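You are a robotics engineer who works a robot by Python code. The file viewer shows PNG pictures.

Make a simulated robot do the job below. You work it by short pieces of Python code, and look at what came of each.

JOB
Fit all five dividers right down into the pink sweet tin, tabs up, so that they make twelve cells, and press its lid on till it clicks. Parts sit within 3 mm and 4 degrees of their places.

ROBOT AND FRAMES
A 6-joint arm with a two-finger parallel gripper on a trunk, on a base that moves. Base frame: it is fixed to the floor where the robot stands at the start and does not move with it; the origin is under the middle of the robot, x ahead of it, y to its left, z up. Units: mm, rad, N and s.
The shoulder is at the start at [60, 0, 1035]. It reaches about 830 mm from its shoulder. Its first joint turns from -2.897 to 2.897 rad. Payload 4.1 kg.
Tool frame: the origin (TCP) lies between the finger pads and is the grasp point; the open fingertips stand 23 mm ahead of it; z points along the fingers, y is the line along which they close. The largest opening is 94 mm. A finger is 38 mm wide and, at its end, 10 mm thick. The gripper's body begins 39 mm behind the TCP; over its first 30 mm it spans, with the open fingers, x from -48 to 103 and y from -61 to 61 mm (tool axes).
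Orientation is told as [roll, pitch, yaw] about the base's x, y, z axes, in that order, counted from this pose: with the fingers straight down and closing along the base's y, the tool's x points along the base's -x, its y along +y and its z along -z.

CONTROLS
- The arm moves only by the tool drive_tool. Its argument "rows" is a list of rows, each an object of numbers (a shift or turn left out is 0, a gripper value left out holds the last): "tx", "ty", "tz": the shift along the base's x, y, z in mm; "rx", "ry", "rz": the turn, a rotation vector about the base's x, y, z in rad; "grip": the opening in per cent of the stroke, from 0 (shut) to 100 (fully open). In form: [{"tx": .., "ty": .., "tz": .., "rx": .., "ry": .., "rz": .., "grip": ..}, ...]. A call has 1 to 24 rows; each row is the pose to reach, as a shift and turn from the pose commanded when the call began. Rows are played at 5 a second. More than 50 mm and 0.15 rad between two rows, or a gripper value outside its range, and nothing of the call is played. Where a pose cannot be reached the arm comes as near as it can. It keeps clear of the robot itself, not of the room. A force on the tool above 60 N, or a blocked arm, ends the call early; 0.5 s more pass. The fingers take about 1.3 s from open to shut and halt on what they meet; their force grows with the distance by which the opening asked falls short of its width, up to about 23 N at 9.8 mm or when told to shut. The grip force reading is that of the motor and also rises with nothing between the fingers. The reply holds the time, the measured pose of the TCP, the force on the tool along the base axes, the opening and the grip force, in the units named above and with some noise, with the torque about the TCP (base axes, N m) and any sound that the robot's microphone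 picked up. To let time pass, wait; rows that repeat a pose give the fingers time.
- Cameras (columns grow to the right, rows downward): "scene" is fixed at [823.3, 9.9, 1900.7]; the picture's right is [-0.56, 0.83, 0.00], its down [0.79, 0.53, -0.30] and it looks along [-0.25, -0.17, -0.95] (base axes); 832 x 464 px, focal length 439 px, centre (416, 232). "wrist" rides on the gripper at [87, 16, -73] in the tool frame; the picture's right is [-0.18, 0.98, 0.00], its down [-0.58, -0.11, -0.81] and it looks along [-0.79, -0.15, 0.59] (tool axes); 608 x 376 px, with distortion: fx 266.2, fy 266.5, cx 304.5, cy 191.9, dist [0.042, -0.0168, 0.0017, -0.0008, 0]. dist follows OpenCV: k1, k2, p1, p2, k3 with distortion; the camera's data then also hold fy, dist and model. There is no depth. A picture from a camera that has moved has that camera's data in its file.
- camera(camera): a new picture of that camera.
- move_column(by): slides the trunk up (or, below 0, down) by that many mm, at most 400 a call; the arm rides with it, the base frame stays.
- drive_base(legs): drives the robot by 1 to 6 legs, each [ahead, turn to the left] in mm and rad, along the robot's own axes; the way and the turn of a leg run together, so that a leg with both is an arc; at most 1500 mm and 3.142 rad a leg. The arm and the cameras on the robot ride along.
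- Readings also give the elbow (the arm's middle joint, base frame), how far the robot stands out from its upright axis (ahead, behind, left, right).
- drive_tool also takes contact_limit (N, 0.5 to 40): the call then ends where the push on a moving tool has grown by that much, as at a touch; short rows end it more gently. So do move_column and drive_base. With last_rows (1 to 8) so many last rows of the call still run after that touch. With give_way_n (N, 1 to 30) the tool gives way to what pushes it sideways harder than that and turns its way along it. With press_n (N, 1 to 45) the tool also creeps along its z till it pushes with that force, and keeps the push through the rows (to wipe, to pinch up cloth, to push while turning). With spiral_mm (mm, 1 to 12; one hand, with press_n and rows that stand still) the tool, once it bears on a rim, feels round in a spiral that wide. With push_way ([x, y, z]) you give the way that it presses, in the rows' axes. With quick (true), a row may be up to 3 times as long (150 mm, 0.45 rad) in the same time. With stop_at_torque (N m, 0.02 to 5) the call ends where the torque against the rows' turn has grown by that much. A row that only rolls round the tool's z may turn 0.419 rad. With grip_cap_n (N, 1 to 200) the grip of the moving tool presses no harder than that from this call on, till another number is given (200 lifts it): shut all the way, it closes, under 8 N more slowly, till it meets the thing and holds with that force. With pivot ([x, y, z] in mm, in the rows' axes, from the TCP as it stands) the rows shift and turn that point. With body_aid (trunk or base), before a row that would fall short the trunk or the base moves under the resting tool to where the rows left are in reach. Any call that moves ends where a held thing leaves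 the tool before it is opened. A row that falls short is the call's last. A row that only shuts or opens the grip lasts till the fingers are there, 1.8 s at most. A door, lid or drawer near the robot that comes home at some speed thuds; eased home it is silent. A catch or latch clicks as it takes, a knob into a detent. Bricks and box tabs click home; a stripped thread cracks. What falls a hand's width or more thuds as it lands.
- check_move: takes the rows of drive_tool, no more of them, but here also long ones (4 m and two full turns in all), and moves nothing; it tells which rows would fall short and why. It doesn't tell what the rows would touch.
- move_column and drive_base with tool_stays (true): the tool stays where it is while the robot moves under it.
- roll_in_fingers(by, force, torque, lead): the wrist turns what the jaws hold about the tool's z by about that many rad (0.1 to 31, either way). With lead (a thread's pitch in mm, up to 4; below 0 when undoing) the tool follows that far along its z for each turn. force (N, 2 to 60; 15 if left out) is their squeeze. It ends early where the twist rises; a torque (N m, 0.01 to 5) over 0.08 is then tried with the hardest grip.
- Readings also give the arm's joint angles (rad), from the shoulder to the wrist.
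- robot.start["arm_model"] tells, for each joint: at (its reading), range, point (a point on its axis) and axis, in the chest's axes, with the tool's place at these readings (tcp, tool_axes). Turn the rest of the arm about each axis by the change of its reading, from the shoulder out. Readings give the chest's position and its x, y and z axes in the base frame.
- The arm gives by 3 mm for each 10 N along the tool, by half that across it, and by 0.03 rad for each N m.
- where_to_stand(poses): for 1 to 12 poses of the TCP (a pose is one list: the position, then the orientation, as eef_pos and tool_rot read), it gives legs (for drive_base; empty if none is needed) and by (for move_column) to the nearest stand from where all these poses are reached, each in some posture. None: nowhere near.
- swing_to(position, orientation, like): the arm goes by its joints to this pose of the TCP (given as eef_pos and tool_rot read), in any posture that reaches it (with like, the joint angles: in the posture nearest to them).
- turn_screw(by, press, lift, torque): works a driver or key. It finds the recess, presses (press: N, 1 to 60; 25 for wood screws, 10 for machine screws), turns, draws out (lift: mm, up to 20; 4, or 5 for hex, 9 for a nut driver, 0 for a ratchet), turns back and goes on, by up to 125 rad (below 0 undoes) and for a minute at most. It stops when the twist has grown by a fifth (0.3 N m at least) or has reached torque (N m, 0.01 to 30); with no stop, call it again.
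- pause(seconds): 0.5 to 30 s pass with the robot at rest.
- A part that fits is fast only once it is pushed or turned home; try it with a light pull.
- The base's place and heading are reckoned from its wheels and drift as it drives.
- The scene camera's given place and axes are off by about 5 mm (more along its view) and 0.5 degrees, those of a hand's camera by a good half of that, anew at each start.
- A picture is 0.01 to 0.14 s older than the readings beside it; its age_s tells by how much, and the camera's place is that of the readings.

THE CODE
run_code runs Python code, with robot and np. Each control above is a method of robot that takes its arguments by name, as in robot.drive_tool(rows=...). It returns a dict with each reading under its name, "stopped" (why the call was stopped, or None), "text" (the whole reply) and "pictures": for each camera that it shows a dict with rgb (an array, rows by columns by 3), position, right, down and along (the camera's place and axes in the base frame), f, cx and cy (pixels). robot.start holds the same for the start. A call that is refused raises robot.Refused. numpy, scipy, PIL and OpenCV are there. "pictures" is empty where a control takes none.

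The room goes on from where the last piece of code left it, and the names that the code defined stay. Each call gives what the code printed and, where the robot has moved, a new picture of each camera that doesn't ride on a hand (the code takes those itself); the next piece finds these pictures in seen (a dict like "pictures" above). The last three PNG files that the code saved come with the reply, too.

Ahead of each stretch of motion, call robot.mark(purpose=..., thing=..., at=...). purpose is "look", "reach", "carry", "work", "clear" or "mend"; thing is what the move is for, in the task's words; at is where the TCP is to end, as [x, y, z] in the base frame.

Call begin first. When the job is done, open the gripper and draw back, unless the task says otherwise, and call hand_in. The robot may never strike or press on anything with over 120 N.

Request:
begin()

```text
The code runs in /workdir/runs/start0.
t: 0.0
eef_pos: [245.3, -321.6, 1127.6]
tool_rot: [0.0, 0.0, 0.001]
force: [0.4, -0.2, 0.0]
ft_torque: [0.03, 0.04, 0.02]
gripper_width: 93.9
gripper_force: 0.1
joint angles: [1.049, 0.0, 0.0, 1.806, 0.0, 1.335, -1.049]
elbow: [78.8, -29.9, 1349.9]
trunk travel left (down, up): [-465.0, 125.0]
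robot x, y, heading: [-0.0, -1.1, -0.002]
stands out: [296.0, 255.0, 268.0, 384.0]
chest position: [0.7, -0.8, 1035.4]
chest axes: [[1.0, 0.0, 0.0], [0.0, 1.0, 0.0], [0.0, 0.0, 1.0]]
at 0 s; pictures: scene
```

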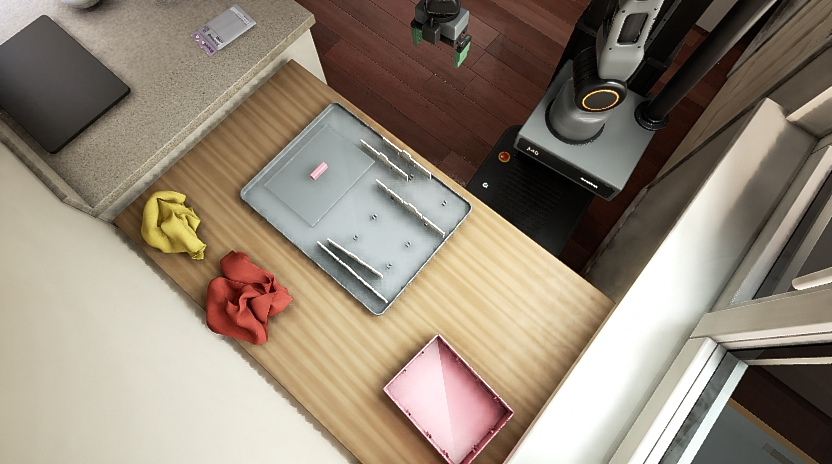

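```python
from PIL import Image
import cv2, json
print(robot.start.keys())
print({k:v for k,v in robot.start.items() if k not in('pictures',)})
r=robot.camera(camera="scene")
p=r['pictures']['scene']
print({k:v for k,v in p.items() if k!='rgb'})
S0=p
im=Image.fromarray(p['rgb'])
im.crop((230,90,490,330)).resize((1300,1200),Image.BICUBIC).save('a.png')
im.crop((370,320,530,464)).resize((1120,1008),Image.BICUBIC).save('b.png')
r=robot.camera(camera="wrist")
w=r['pictures']['wrist']
print({k:v for k,v in w.items() if k!='rgb'})
Image.fromarray(w['rgb']).resize((1216,752),Image.BICUBIC).save('c.png')
```

```text
dict_keys(['stopped', 'text', 't', 'eef_pos', 'tool_rot', 'force', 'ft_torque', 'gripper_width', 'gripper_force', 'joint angles', 'elbow', 'trunk travel left (down, up)', 'robot x, y, heading', 'stands out', 'chest position', 'chest axes', 'pictures', 'arm_model'])
{'stopped': None, 'text': 't: 0.0\neef_pos: [245.3, -321.6, 1127.6]\ntool_rot: [0.0, 0.0, 0.001]\nforce: [0.4, -0.2, 0.0]\nft_torque: [0.03, 0.04, 0.02]\ngripper_width: 93.9\ngripper_force: 0.1\njoint angles: [1.049, 0.0, 0.0, 1.806, 0.0, 1.335, -1.049]\nelbow: [78.8, -29.9, 1349.9]\ntrunk travel left (down, up): [-465.0, 125.0]\nrobot x, y, heading: [-0.0, -1.1, -0.002]\nstands out: [296.0, 255.0, 268.0, 384.0]\nchest position: [0.7, -0.8, 1035.4]\nchest axes: [[1.0, 0.0, 0.0], [0.0, 1.0, 0.0], [0.0, 0.0, 1.0]]', 't': 0.0, 'eef_pos': [245.3, -321.6, 1127.6], 'tool_rot': [0.0, 0.0, 0.001], 'force': [0.4, -0.2, 0.0], 'ft_torque': [0.03, 0.04, 0.02], 'gripper_width': 93.9, 'gripper_force': 0.1, 'joint angles': [1.049, 0.0, 0.0, 1.806, 0.0, 1.335, -1.049], 'elbow': [78.8, -29.9, 1349.9], 'trunk travel left (down, up)': [-465.0, 125.0], 'robot x, y, heading': [-0.0, -1.1, -0.002], 'stands out': [296.0, 255.0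, 268.0, 384.0], 'chest position': [0.7, -0.8, 1035.4], 'chest axes': [[1.0, 0.0, 0.0], [0.0, 1.0, 0.0], [0.0, 0.0, 1.0]], 'arm_model': {'at': [1.04912, -0.0007, 0.0, 1.80659, 0.0, 1.33588, -1.04929], 'range': [[-2.86234, 2.86234], [-1.46608, 2.05949], [0.0, 0.0], [0.03491, 2.56563], [-2.86234, 2.86234], [-2.00713, 2.00713], [-3.00197, 3.00197]], 'point': [[60.0, 0.0, -160.8], [60.0, 0.0, 0.1], [60.0, 0.1, 93.7], [78.0, -31.2, 312.3], [134.4, -129.4, 322.4], [245.4, -322.6, 269.0], [245.4, -322.6, 199.0]], 'axis': [[0.0, 0.0, -1.0], [0.867, 0.4983, 0.0], [0.0, 0.0, 0.0], [0.867, 0.4983, 0.0], [0.4846, -0.8432, -0.2329], [0.867, 0.4983, -0.0001], [-0.0001, 0.0, -1.0]], 'slides': [False, False, False, False, False, False, False], 'tcp': [245.4, -322.5, 92.0], 'tool_axes': [[-1.0, -0.0001, 0.0001], [-0.0001, 1.0, 0.0], [-0.0001, 0.0, -1.0]]}}
{'position': array([ 823.3,    9.9, 1900.7]), 'right': array([-0.5551,  0.8318,  0.    ]), 'down': array([ 0.7925,  0.5288, -0.3039]), 'along': array([-0.2528, -0.1687, -0.9527]), 'f': 438.7, 'cx': 416.0, 'cy': 232.0, 'age_s': 0.129}
{'position': array([ 158.8, -306.6, 1201. ]), 'right': array([ 1.851e-01,  9.827e-01, -2.000e-04]), 'down': array([ 0.5816, -0.1094,  0.8062]), 'along': array([ 0.7922, -0.1494, -0.5918]), 'f': 266.2, 'cx': 304.5, 'cy': 191.9, 'fy': 266.5, 'dist': array([ 0.042 , -0.0168,  0.0017, -0.0008,  0.    ]), 'model': 'radial', 'age_s': 0.12}
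at 0 s; pictures: a.png, b.png, c.png
```

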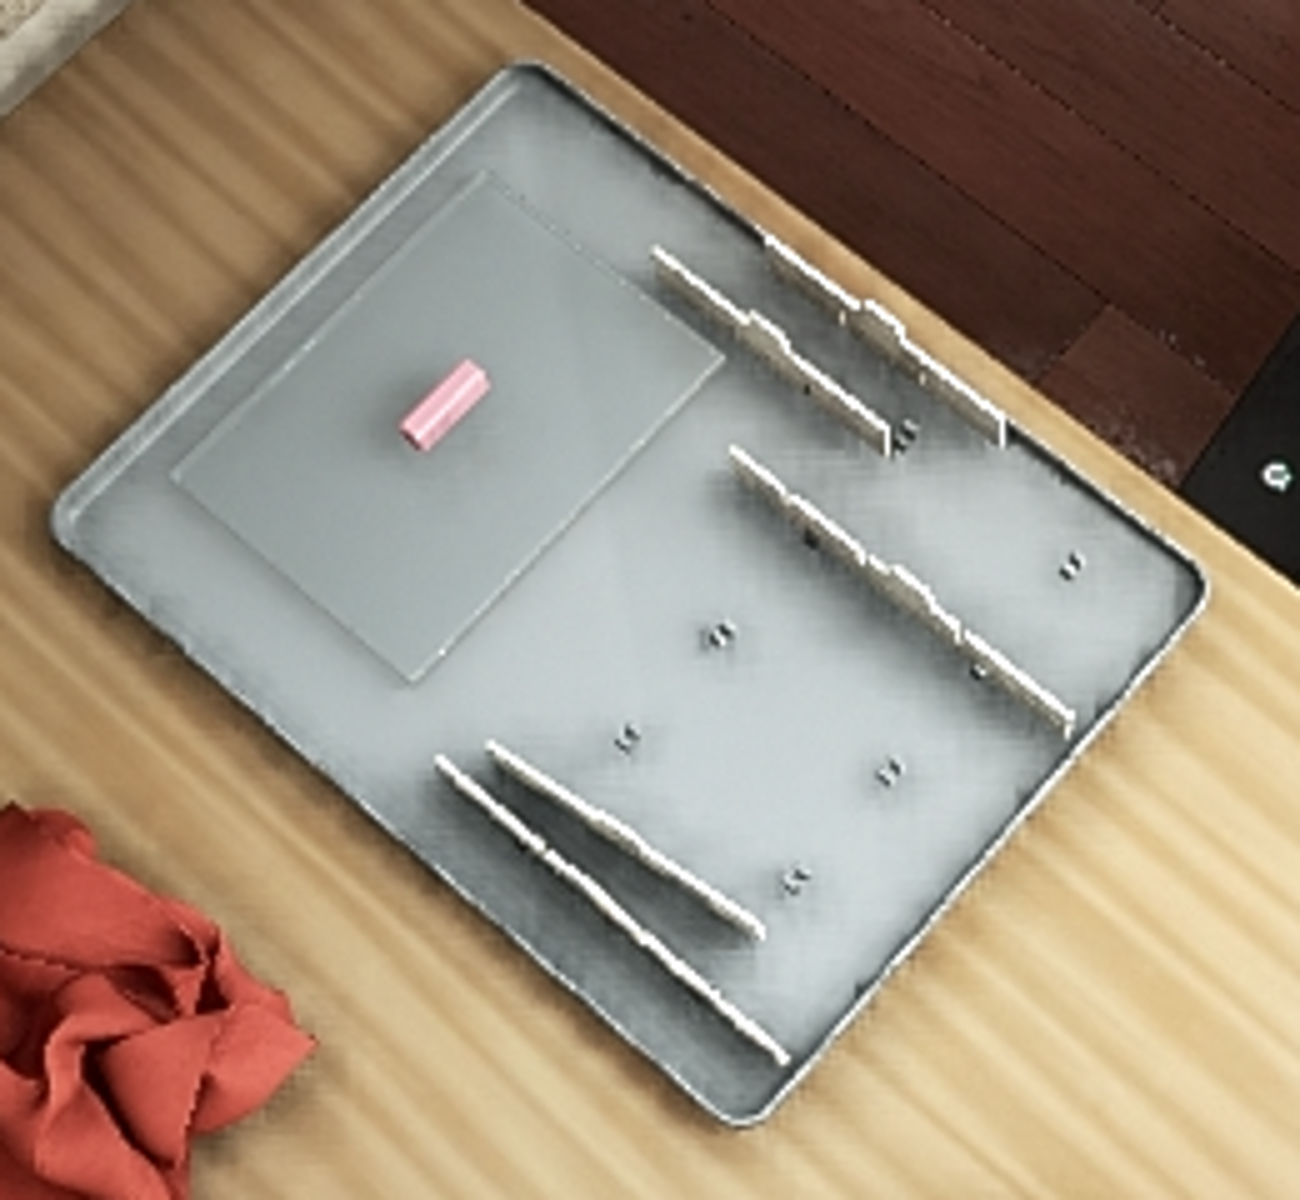

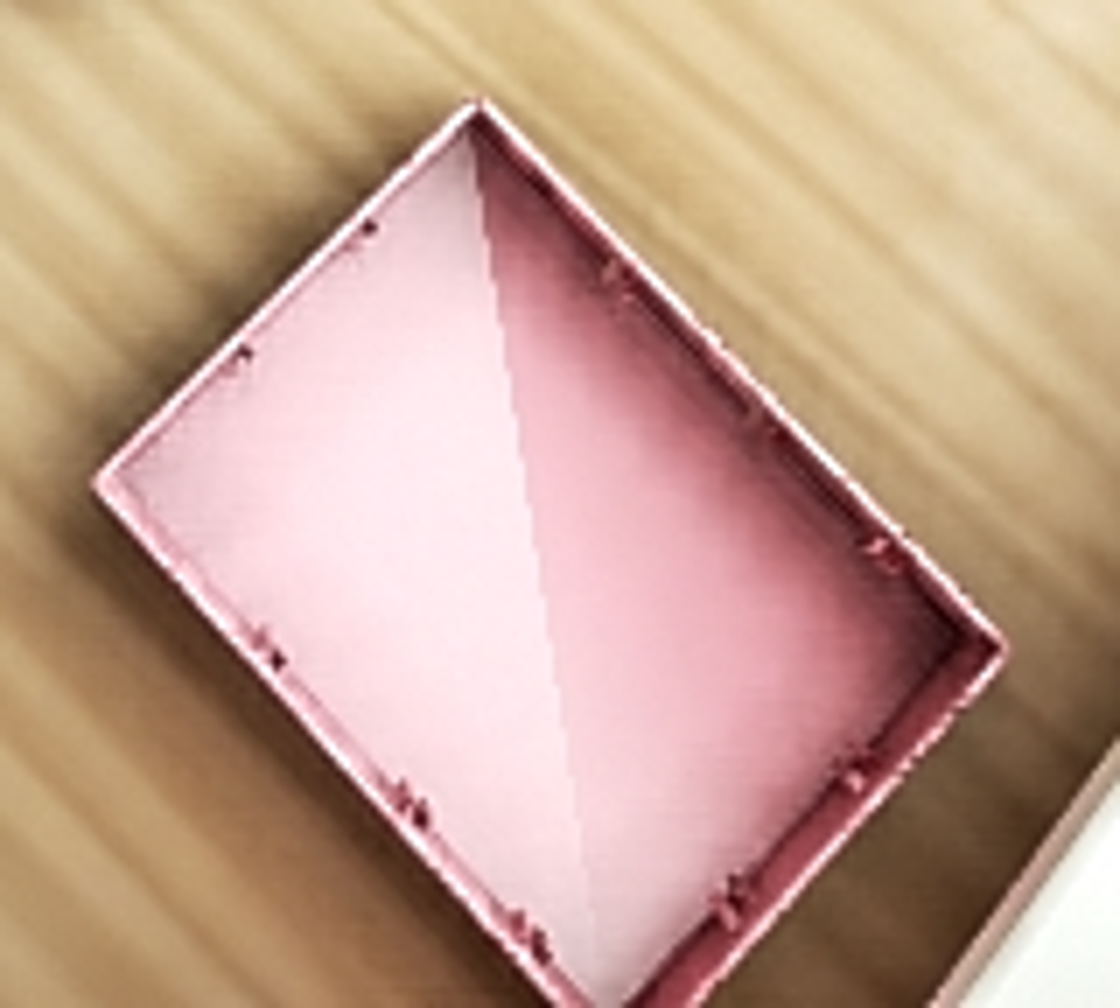

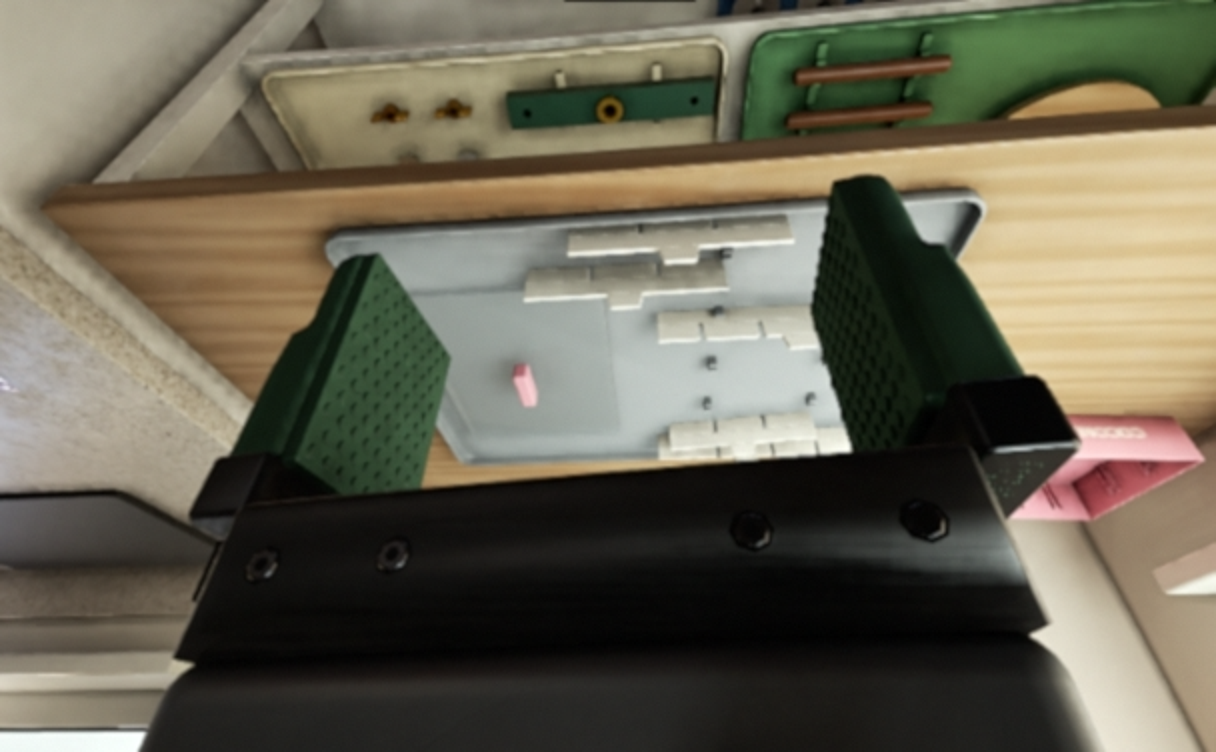

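```python
def grab(cam,n=6):
    ps=[robot.camera(camera=cam)['pictures'][cam] for _ in range(n)]
    p=dict(ps[-1]); p['rgb']=np.mean([q['rgb'].astype(np.float32) for q in ps],0)
    for k in ('position','right','down','along'): p[k]=np.mean([np.array(q[k],float) for q in ps],0)
    return p
def Kof(p): return np.array([[p['f'],0,p['cx']],[0,p.get('fy',p['f']),p['cy']],[0,0,1.]])
def ray(p,uv):
    uv=np.array(uv,float).reshape(-1,1,2)
    d=np.array(p.get('dist',np.zeros(5)),float)
    n=cv2.undistortPoints(uv,Kof(p),d).reshape(-1,2)
    v=n[:,:1]*p['right']+n[:,1:]*p['down']+p['along']
    return v/np.linalg.norm(v,axis=1,keepdims=True)
def proj(p,X):
    X=np.array(X,float).reshape(-1,3)-p['position']
    R=np.array([p['right'],p['down'],p['along']])
    c=X@R.T
    d=np.array(p.get('dist',np.zeros(5)),float)
    return cv2.projectPoints(c,np.zeros(3),np.zeros(3),Kof(p),d)[0].reshape(-1,2)
def onz(p,uv,z):
    v=ray(p,uv); t=(z-p['position'][2])/v[:,2]
    return p['position']+v*t[:,None]
def tri(obs):
    A=np.zeros((3,3));b=np.zeros(3);L=[]
    for p,uv in obs:
        v=ray(p,uv)[0];M=np.eye(3)-np.outer(v,v);A+=M;b+=M@p['position'];L.append((M,p['position']))
    X=np.linalg.solve(A,b)
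    return X,[float(np.linalg.norm(M@(X-o))) for M,o in L]
def show(p,box,s,name,grid=10,marks=None,gain=1):
    x0,y0,x1,y1=box
    a=np.clip(p['rgb'],0,255).astype(np.float32)
    M=np.array([[s,0,-(x0)*s],[0,s,-(y0)*s]],float)
    b=cv2.warpAffine(a,M,(int((x1-x0)*s),int((y1-y0)*s)),flags=cv2.INTER_CUBIC)
    b=np.ascontiguousarray(np.clip(b*gain,0,255).astype(np.uint8))
    if grid:
        for x in range(int(np.ceil(x0/grid)*grid),int(x1),grid):
            X=int((x-x0)*s);cv2.line(b,(X,0),(X,8),(255,255,0),1);cv2.putText(b,str(x),(X+2,20),0,0.4,(255,255,0),1)
        for y in range(int(np.ceil(y0/grid)*grid),int(y1),grid):
            Y=int((y-y0)*s);cv2.line(b,(0,Y),(8,Y),(255,255,0),1);cv2.putText(b,str(y),(10,Y+4),0,0.4,(255,255,0),1)
    if marks is not None:
        for m in marks:
            m=np.array(m,float).reshape(-1,2)
            q=np.round((m-[x0,y0])*s*16).astype(np.int32)
            if len(q)==1: cv2.circle(b,tuple(q[0].tolist()),48,(255,0,0),1,cv2.LINE_AA,4)
            else: cv2.polylines(b,[q],False,(0,0,255),1,cv2.LINE_AA,4)
    Image.fromarray(b).save(name)
np.set_printoptions(precision=2,suppress=True,linewidth=160)
S0=grab('scene',10);W0=grab('wrist',10)
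show(W0,(240,90,440,240),7,'a.png')
show(S0,(345,120,465,250),10,'b.png')
show(S0,(300,220,420,320),10,'c.png')
print(tri([(S0,(319,171)),(W0,(262.5,194))]))
```

```text
(array([ 557.77, -463.05,  895.75]), [2.3246205264967323, 2.3246205264966346])
at 0 s; pictures: a.png, b.png, c.png
```

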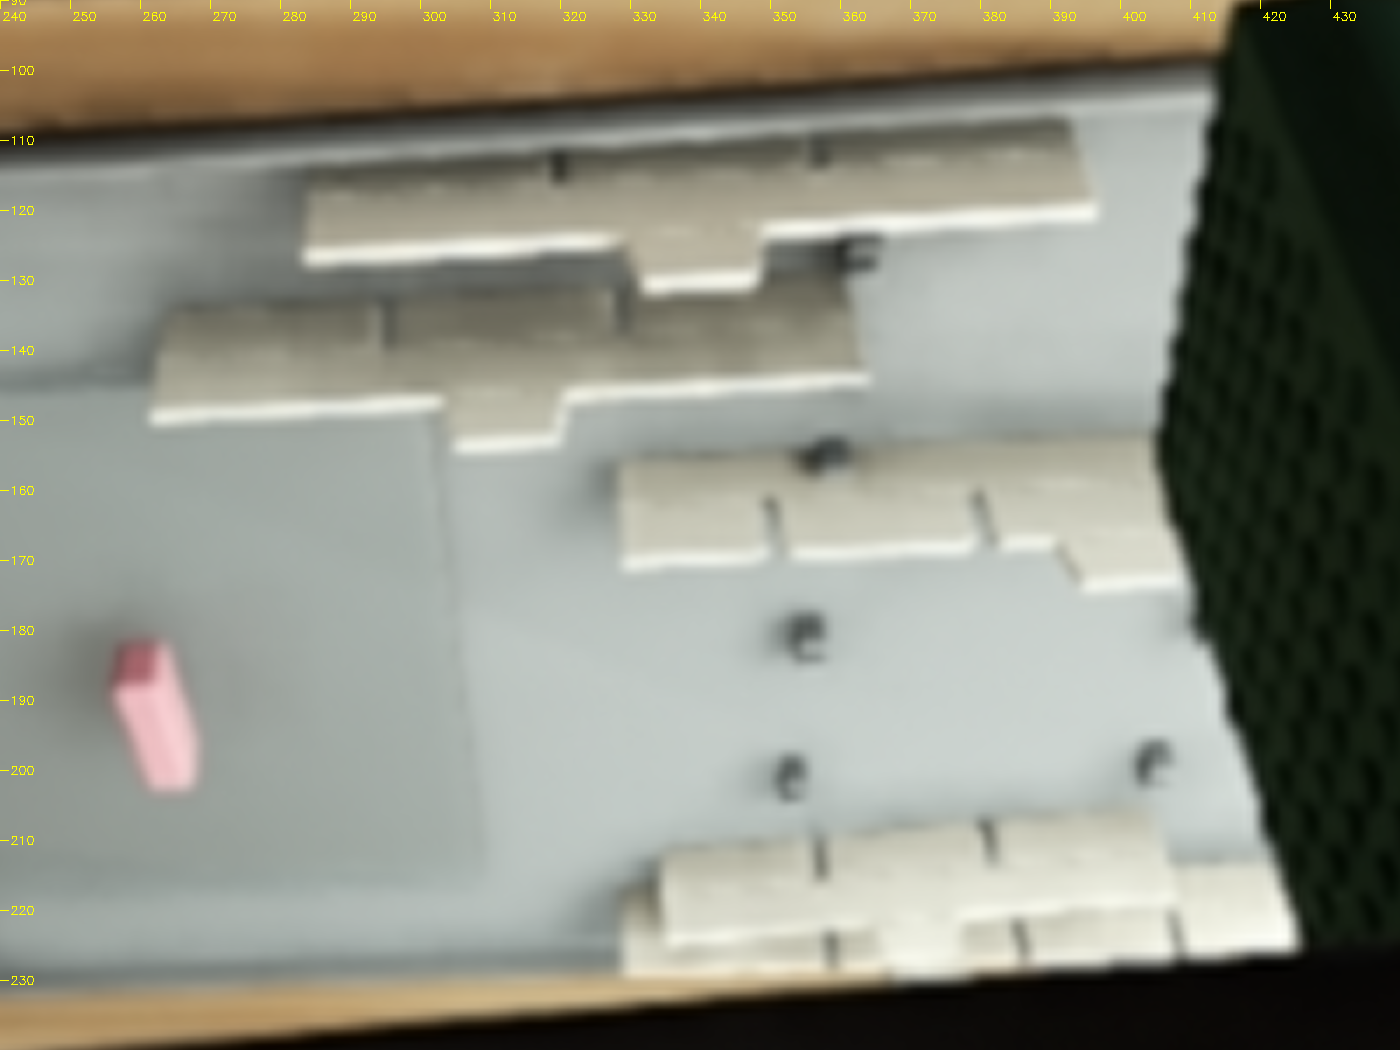

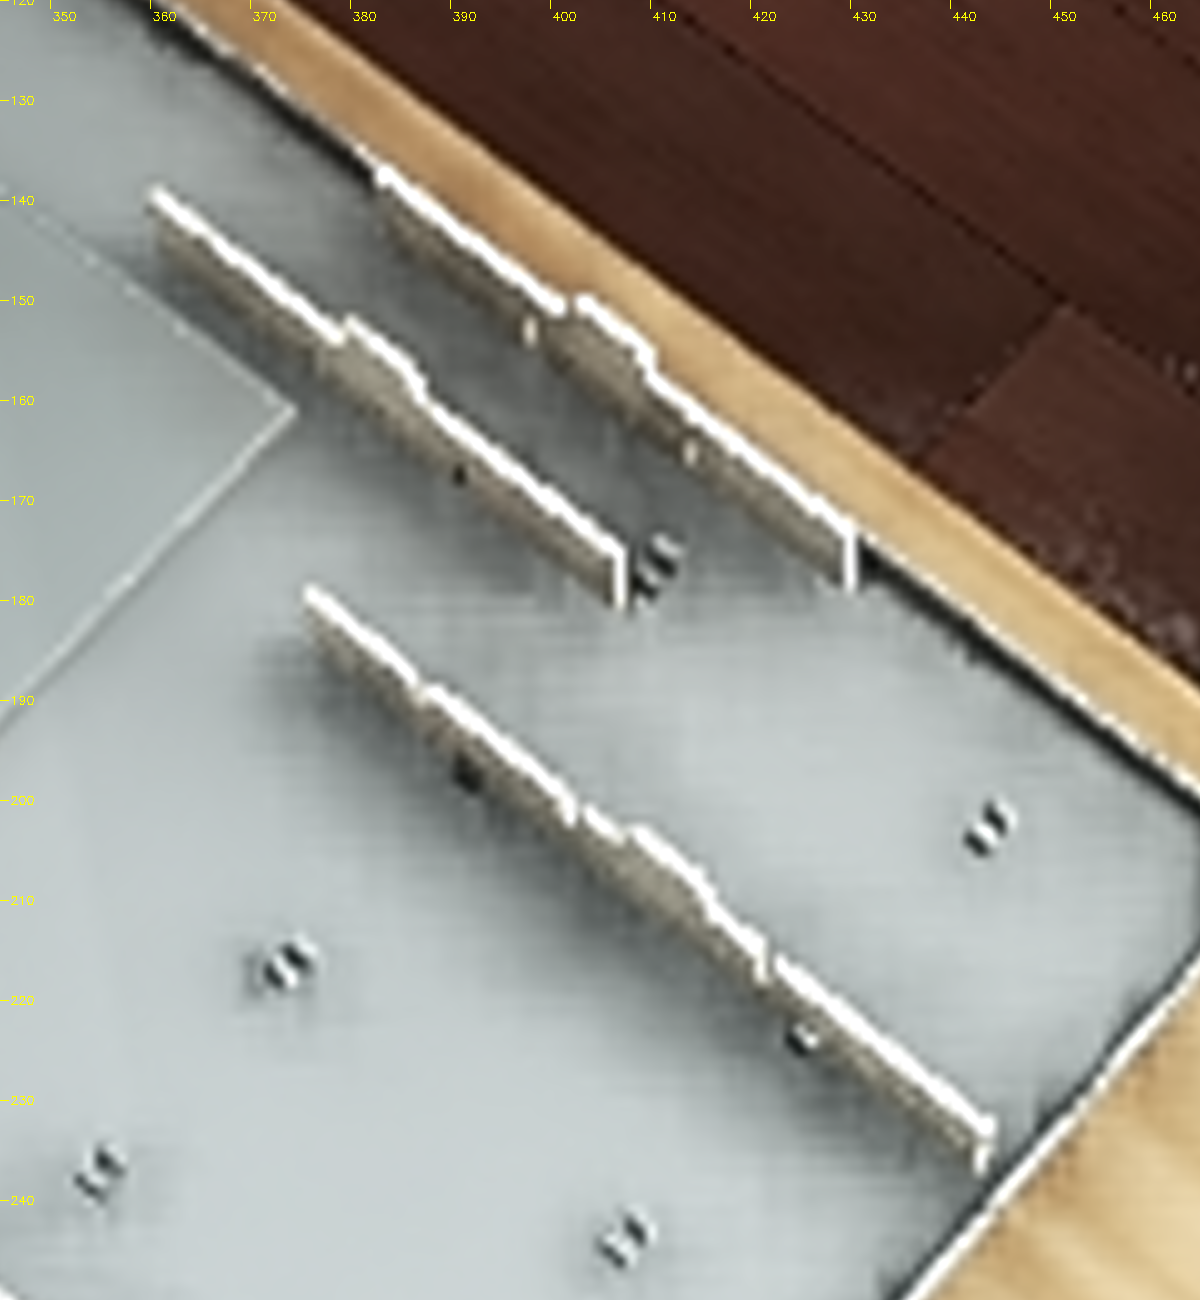

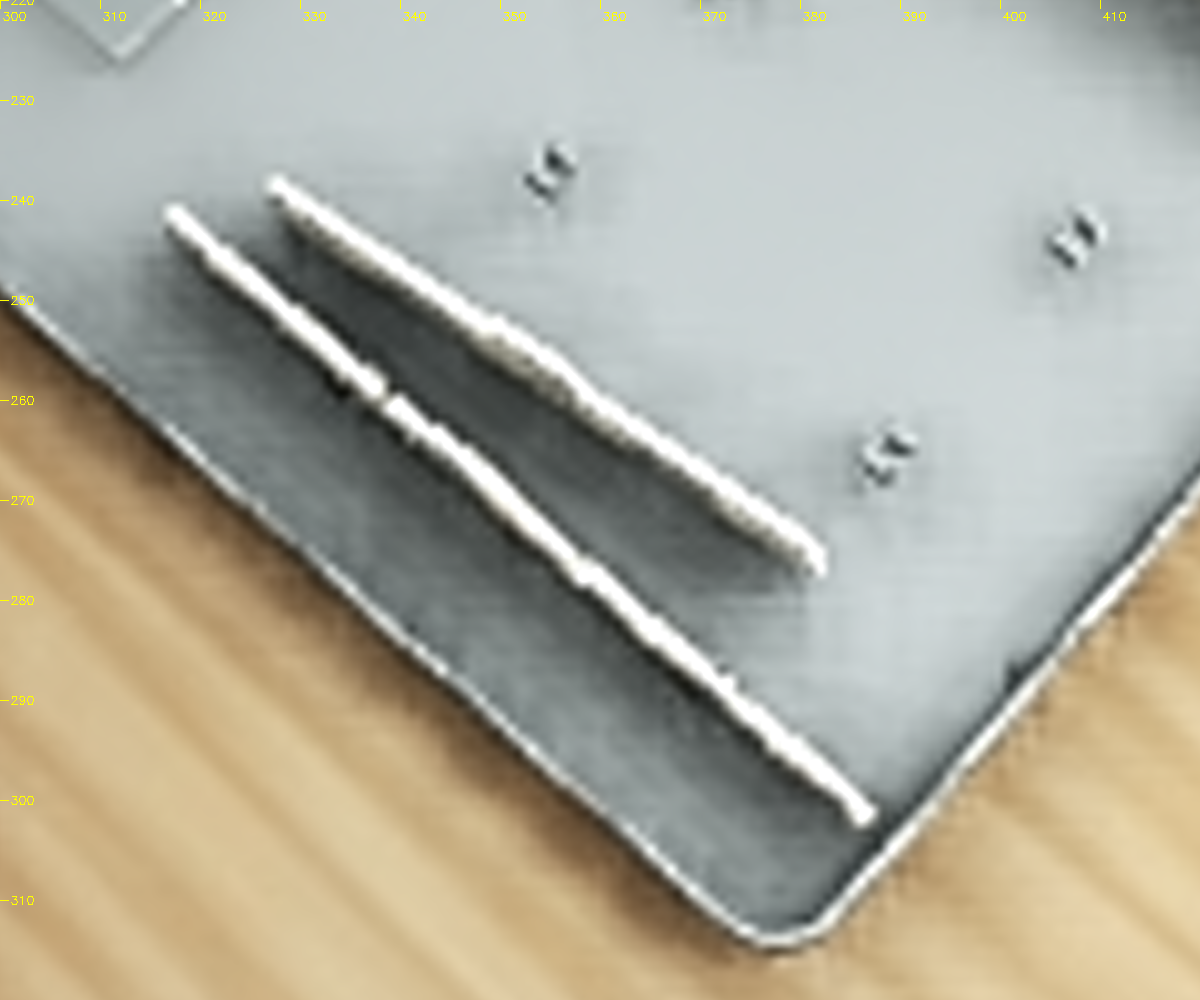

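```python
pts={'S1a':((283.3,126.7),(383,137.3)),'S1b':((396.5,120),(430,173)),'S1ta':((331.5,131),(403,149.7)),'S1tb':((348,130),(410,155)),'S1bot':((393,107),(430,179)),
'S2a':((261.5,149.5),(360.3,139)),'S2b':((364,144),(407,175)),'S2ta':((304.7,153.7),(379.7,152)),'S2tb':((320,152.8),(386.5,157)),'L1a':((329,170.3),(376,179)),'L1ta':((394.5,173.5),(408.5,203)),
'S3a':((335,224),(327,238)),'S3b':((408,218.5),(382,275.5)),'L2b':((425.5,225),(386.5,301.5)),
'p1':((355,181),(373.7,216.5)),'p2':((353,201),(355,237.3)),'p3':((405,199),(388.5,265.7)),'lidc':((308.5,215),(312,226))}
for k,(w,s) in pts.items():
    X,e=tri([(W0,w),(S0,s)]);print(k,X,np.round(e,1))
show(W0,(490,190,608,280),10,'a.png')
show(S0,(375,325,525,464),8,'b.png')
show(S0,(230,90,390,240),8,'c.png')
```

```text
S1a [ 395.09 -379.35  906.77] [2.1 2.1]
S1b [ 412.87 -224.99  906.27] [2.4 2.4]
S1ta [ 402.48 -312.93  920.96] [2.8 2.8]
S1tb [ 405.05 -290.61  920.61] [3.1 3.1]
S1bot [ 414.45 -223.35  875.72] [2.9 2.9]
S2a [ 431.43 -423.59  907.51] [1.3 1.3]
S2b [ 449.   -269.02  906.97] [2. 2.]
S2ta [ 439.34 -357.26  920.21] [2.1 2.1]
S2tb [ 441.49 -334.86  920.5 ] [1.9 1.9]
L1a [ 499.93 -327.13  906.01] [2. 2.]
L1ta [ 512.65 -221.9   918.77] [2.5 2.5]
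S3a [ 688.62 -335.48  903.69] [1.2 1.2]
S3b [ 691.16 -176.43  904.14] [3.2 3.2]
L2b [ 734.33 -133.4   900.78] [2.7 2.7]
p1 [ 576.28 -283.27  875.6 ] [1.9 1.9]
p2 [ 645.58 -290.    875.44] [1.9 1.9]
p3 [ 658.71 -181.15  875.12] [1.7 1.7]
lidc [ 680.95 -394.13  877.96] [1.6 1.6]
at 0 s; pictures: a.png, b.png, c.png
```

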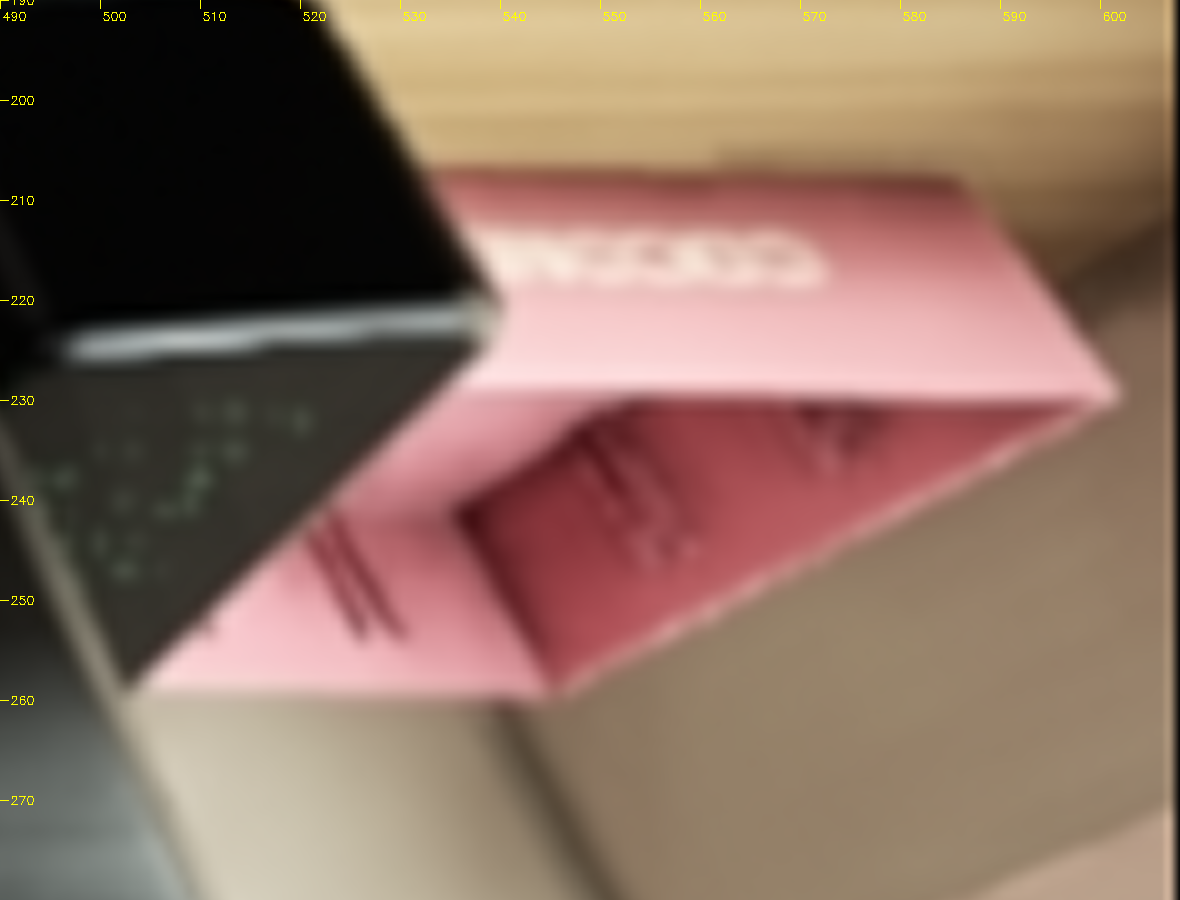

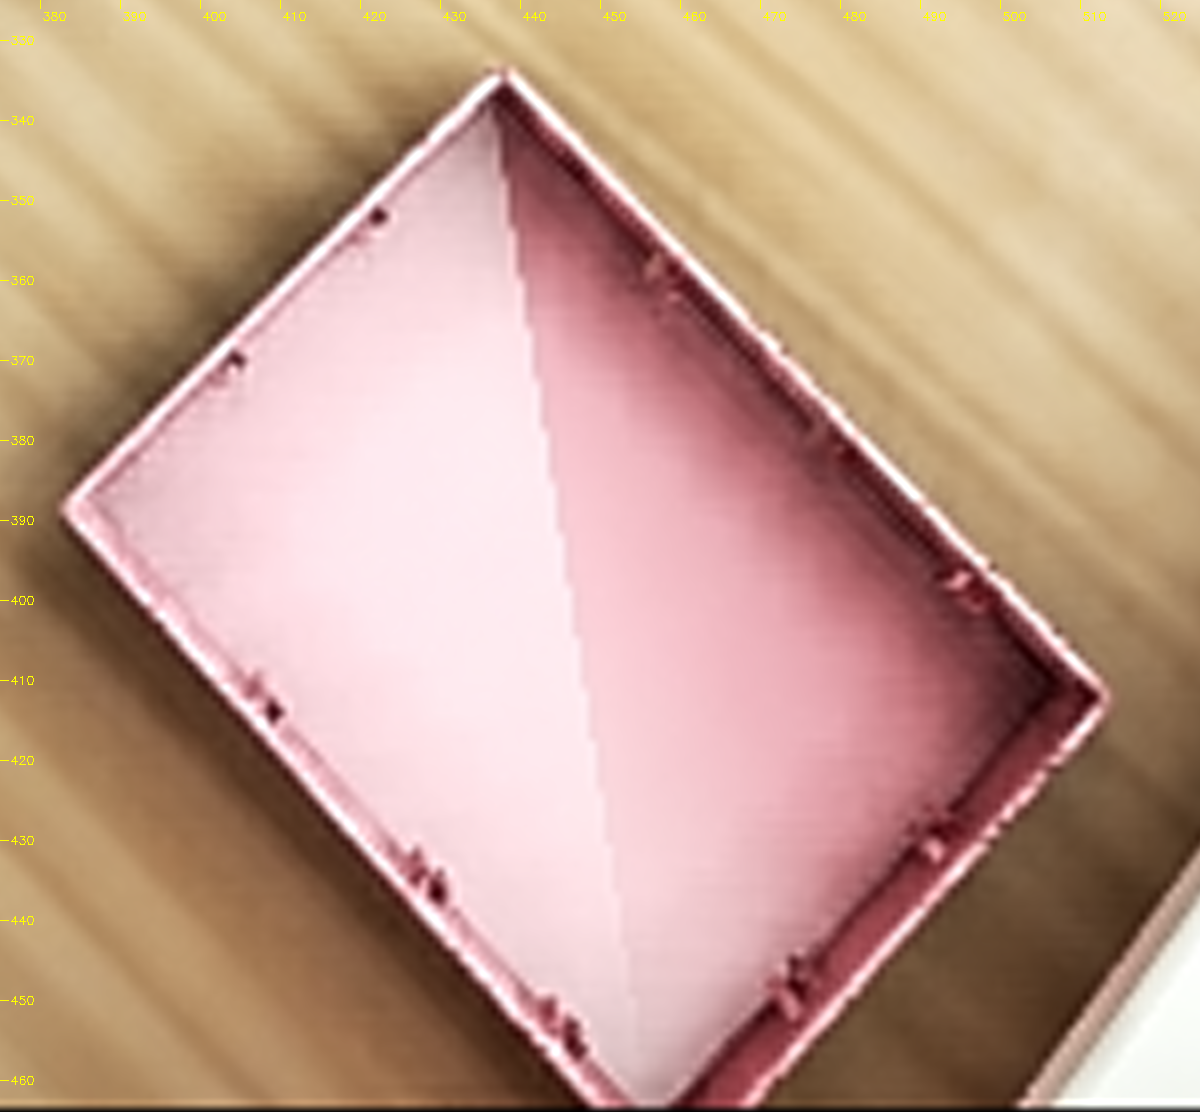

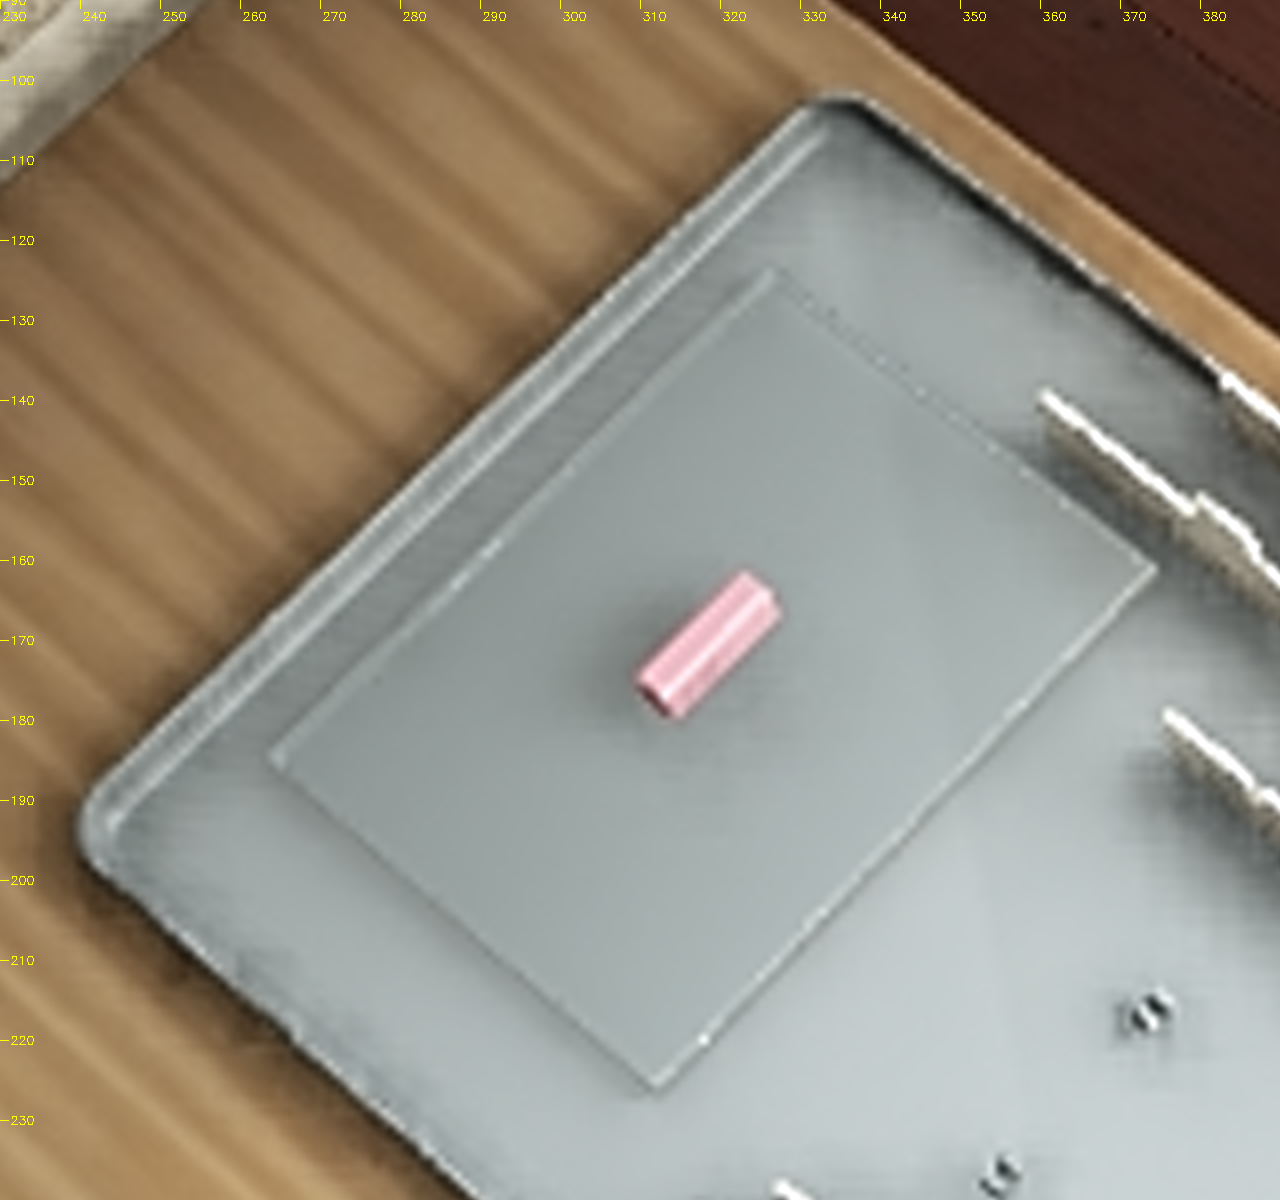

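```python
print('tin c',tri([(W0,(602,229.5)),(S0,(513.3,412))]))
print('tin bot',tri([(W0,(586,208)),(S0,(507,409))]))
for z in (915,920,925):
    C=onz(S0,[(438,333.5),(513.3,412),(382.5,388.5)],z);print(z,C,np.linalg.norm(C[1]-C[0]),np.linalg.norm(C[2]-C[0]),np.degrees(np.arctan2(*(C[1]-C[0])[1::-1])),np.degrees(np.arctan2(*(C[2]-C[0])[1::-1])))
print('lid',onz(S0,[(326.3,123.3),(374.7,161),(312,226.3),(263.5,185)],878))
print('L1',onz(S0,[(376,179),(386.7,189),(402.7,201),(421.8,215.5),(444,233)],905))
print('L2',onz(S0,[(317,241),(338.5,259.5),(358,277),(372.5,289),(386.5,301.5)],903))
print('tray',onz(S0,[(335,101),(472,207),(378,315),(239,194)],880))
print('table',onz(S0,[(291,59),(616,303),(503,463),(113,223),(360,463)],866))
for z in (950,1000,1100,1200): print('sill',z,onz(S0,[(767,98),(787,113),(616,303),(503,463),(622,463),(690,335)],z).round(0).tolist())
Image.fromarray(S0['rgb'].astype(np.uint8)).resize((1664,928),Image.BICUBIC).save('a.png')
```

```text
tin c (array([778.22, 219.84, 922.29]), [1.7152760460990344, 1.7152760460990044])
tin bot (array([777.52, 217.65, 868.7 ]), [0.828727203402145, 0.8287272034023198])
915 [[729.57   5.43 915.  ]
 [776.87 222.85 915.  ]
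 [890.46 -30.58 915.  ]] 222.5032244281817 164.87531635385207 77.72634216933665 -12.614667951366394
920 [[730.04   5.45 920.  ]
 [777.1  221.77 920.  ]
 [890.12 -30.37 920.  ]] 221.37456852664891 164.0389801645763 77.72634216933663 -12.614667951366384
925 [[730.52   5.47 925.  ]
 [777.34 220.69 925.  ]
 [889.78 -30.17 925.  ]] 220.24591262511606 163.20264397530028 77.72634216933665 -12.61466795136639
lid [[ 432.05 -537.7   878.  ]
 [ 451.13 -366.56  878.  ]
 [ 681.55 -391.91  878.  ]
 [ 662.43 -561.95  878.  ]]
L1 [[ 499.44 -325.37  905.  ]
 [ 506.76 -287.96  905.  ]
 [ 511.11 -237.4   905.  ]
 [ 516.59 -177.96  905.  ]
 [ 524.17 -109.58  905.  ]]
L2 [[ 707.53 -349.63  903.  ]
 [ 715.44 -280.14  903.  ]
 [ 723.8  -217.68  903.  ]
 [ 727.98 -173.59  903.  ]
 [ 733.66 -130.52  903.  ]]
tray [[ 365.08 -558.72  880.  ]
 [ 420.84  -91.21  880.  ]
 [ 767.95 -132.27  880.  ]
 [ 715.89 -596.22  880.  ]]
table [[ 317.47 -753.2   866.  ]
 [ 433.33  315.69  866.  ]
 [ 873.9   265.34  866.  ]
 [ 948.3  -814.45  866.  ]
 [1042.15   13.21  866.  ]]
sill 950 [[-215.0, 381.0, 950.0], [-201.0, 437.0, 950.0], [465.0, 291.0, 950.0], [870.0, 245.0, 950.0], [741.0, 437.0, 950.0], [439.0, 451.0, 950.0]]
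sill 1000 [[-160.0, 361.0, 1000.0], [-147.0, 415.0, 1000.0], [484.0, 276.0, 1000.0], [867.0, 232.0, 1000.0], [745.0, 415.0, 1000.0], [460.0, 428.0, 1000.0]]
sill 1100 [[-51.0, 322.0, 1100.0], [-39.0, 370.0, 1100.0], [522.0, 247.0, 1100.0], [862.0, 208.0, 1100.0], [754.0, 370.0, 1100.0], [500.0, 381.0, 1100.0]]
sill 1200 [[58.0, 283.0, 1200.0], [69.0, 325.0, 1200.0], [559.0, 217.0, 1200.0], [858.0, 183.0, 1200.0], [763.0, 325.0, 1200.0], [540.0, 335.0, 1200.0]]
at 0 s; pictures: a.png
```

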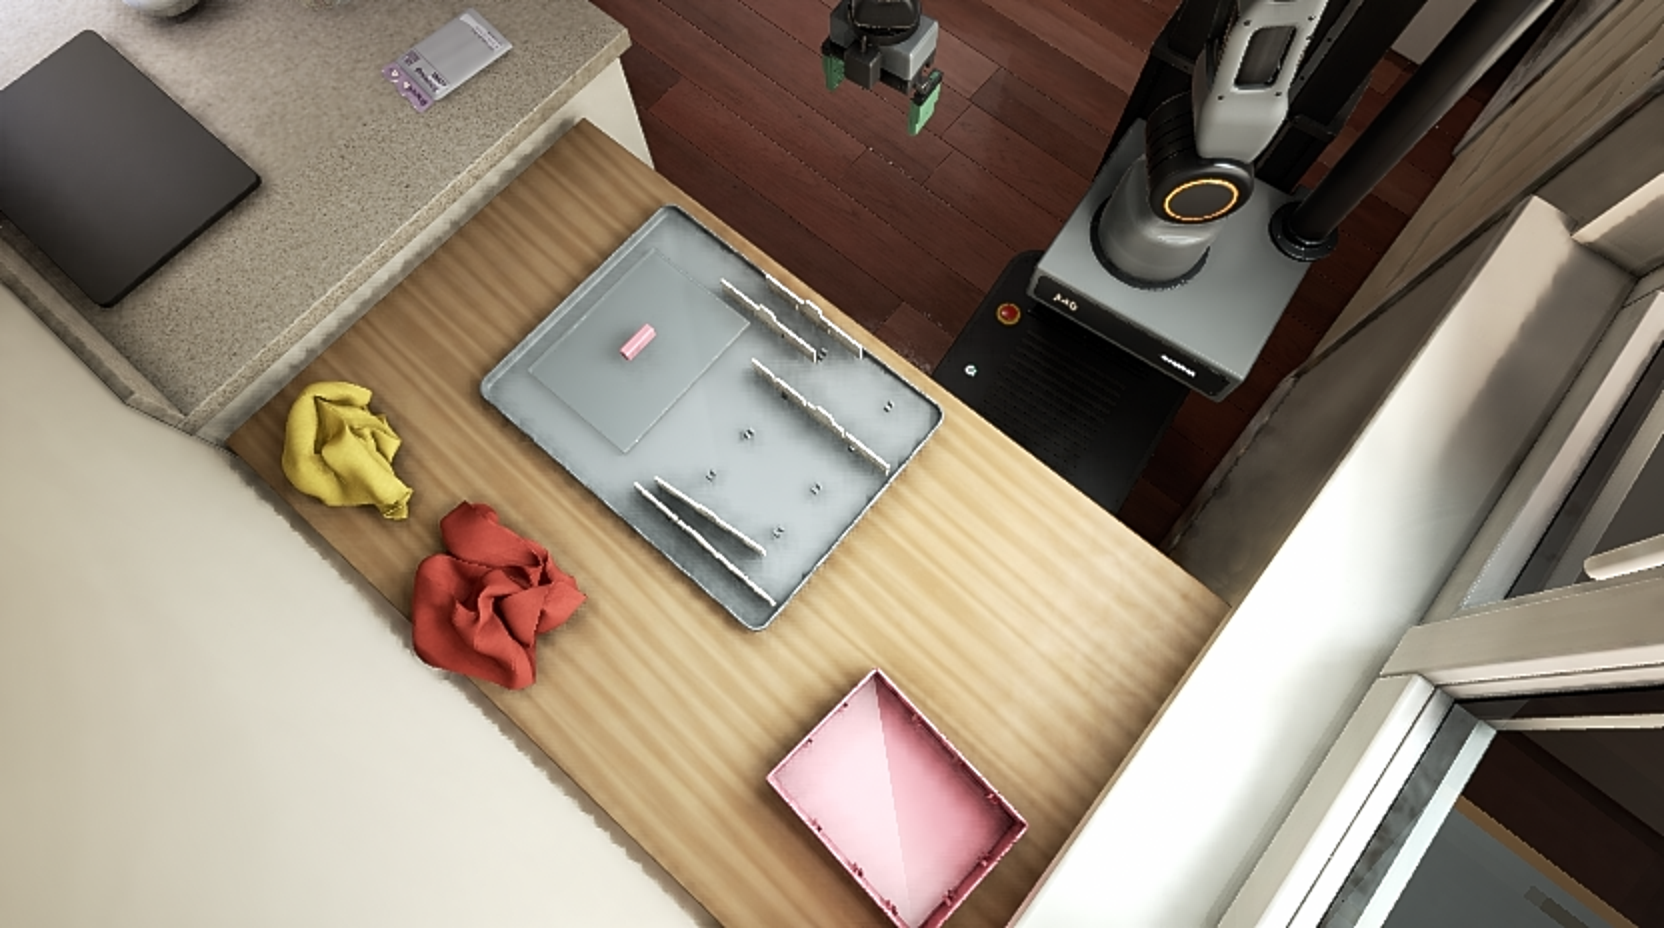

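```python
R=np.radians
poses=[[862,90,925,0,0,R(77.7)],[807,102,925,0,0,R(77.7)],[848,168,925,0,0,R(-12.3)],[825,58,925,0,0,R(-12.3)],[862,90,1020,0,0,R(77.7)],[848,168,1020,0,0,R(-12.3)],
[557,-463,895,0,0,R(-6)],[720,-240,925,0,0,R(83.5)],[404,-302,925,0,0,R(83.5)],[512,-215,925,0,0,R(-96.5)]]
print(robot.where_to_stand(poses=poses)['text'])
for z in (150,250,350): print('base',z,onz(S0,[(467,185),(511,125),(560,255),(596,200),(505,157),(486,186)],z).round(0).tolist())
for z in (820,860): print('chest',z,onz(S0,[(516,137),(612,200),(655,120)],z).round(0).tolist())
show(S0,(440,90,680,290),5,'a.png',gain=2.2,grid=20)
show(W0,(0,0,608,130),2.5,'b.png',grid=50)
print(onz(W0,[(22,104),(608,63)],866))
for z in (200,400,600): print(z,onz(W0,[(122,33),(608,-8),(130,38)],z))
```

```text
legs: None
by: None
base 150 [[58.0, -235.0, 150.0], [-305.0, -224.0, 150.0], [112.0, 249.0, 150.0], [-190.0, 262.0, 150.0], [-150.0, -166.0, 150.0], [16.0, -164.0, 150.0]]
base 250 [[102.0, -221.0, 250.0], [-241.0, -211.0, 250.0], [153.0, 235.0, 250.0], [-132.0, 248.0, 250.0], [-95.0, -156.0, 250.0], [62.0, -154.0, 250.0]]
base 350 [[145.0, -207.0, 350.0], [-176.0, -198.0, 350.0], [193.0, 221.0, 350.0], [-74.0, 233.0, 350.0], [-39.0, -146.0, 350.0], [108.0, -144.0, 350.0]]
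chest 820 [[152.0, -104.0, 820.0], [175.0, 201.0, 820.0], [-112.0, 194.0, 820.0]]
chest 860 [[177.0, -100.0, 860.0], [199.0, 194.0, 860.0], [-78.0, 188.0, 860.0]]
[[ 321.19 -750.4   866.  ]
 [ 406.81   36.81  866.  ]]
200 [[  467.6  -1007.24   200.  ]
 [  637.87   564.61   200.  ]
 [  486.9   -991.78   200.  ]]
400 [[ 405.9  -867.25  400.  ]
 [ 542.15  390.54  400.  ]
 [ 421.34 -854.88  400.  ]]
600 [[ 344.2  -727.26  600.  ]
 [ 446.44  216.47  600.  ]
 [ 355.79 -717.98  600.  ]]
at 0 s; pictures: scene, a.png, b.png
```

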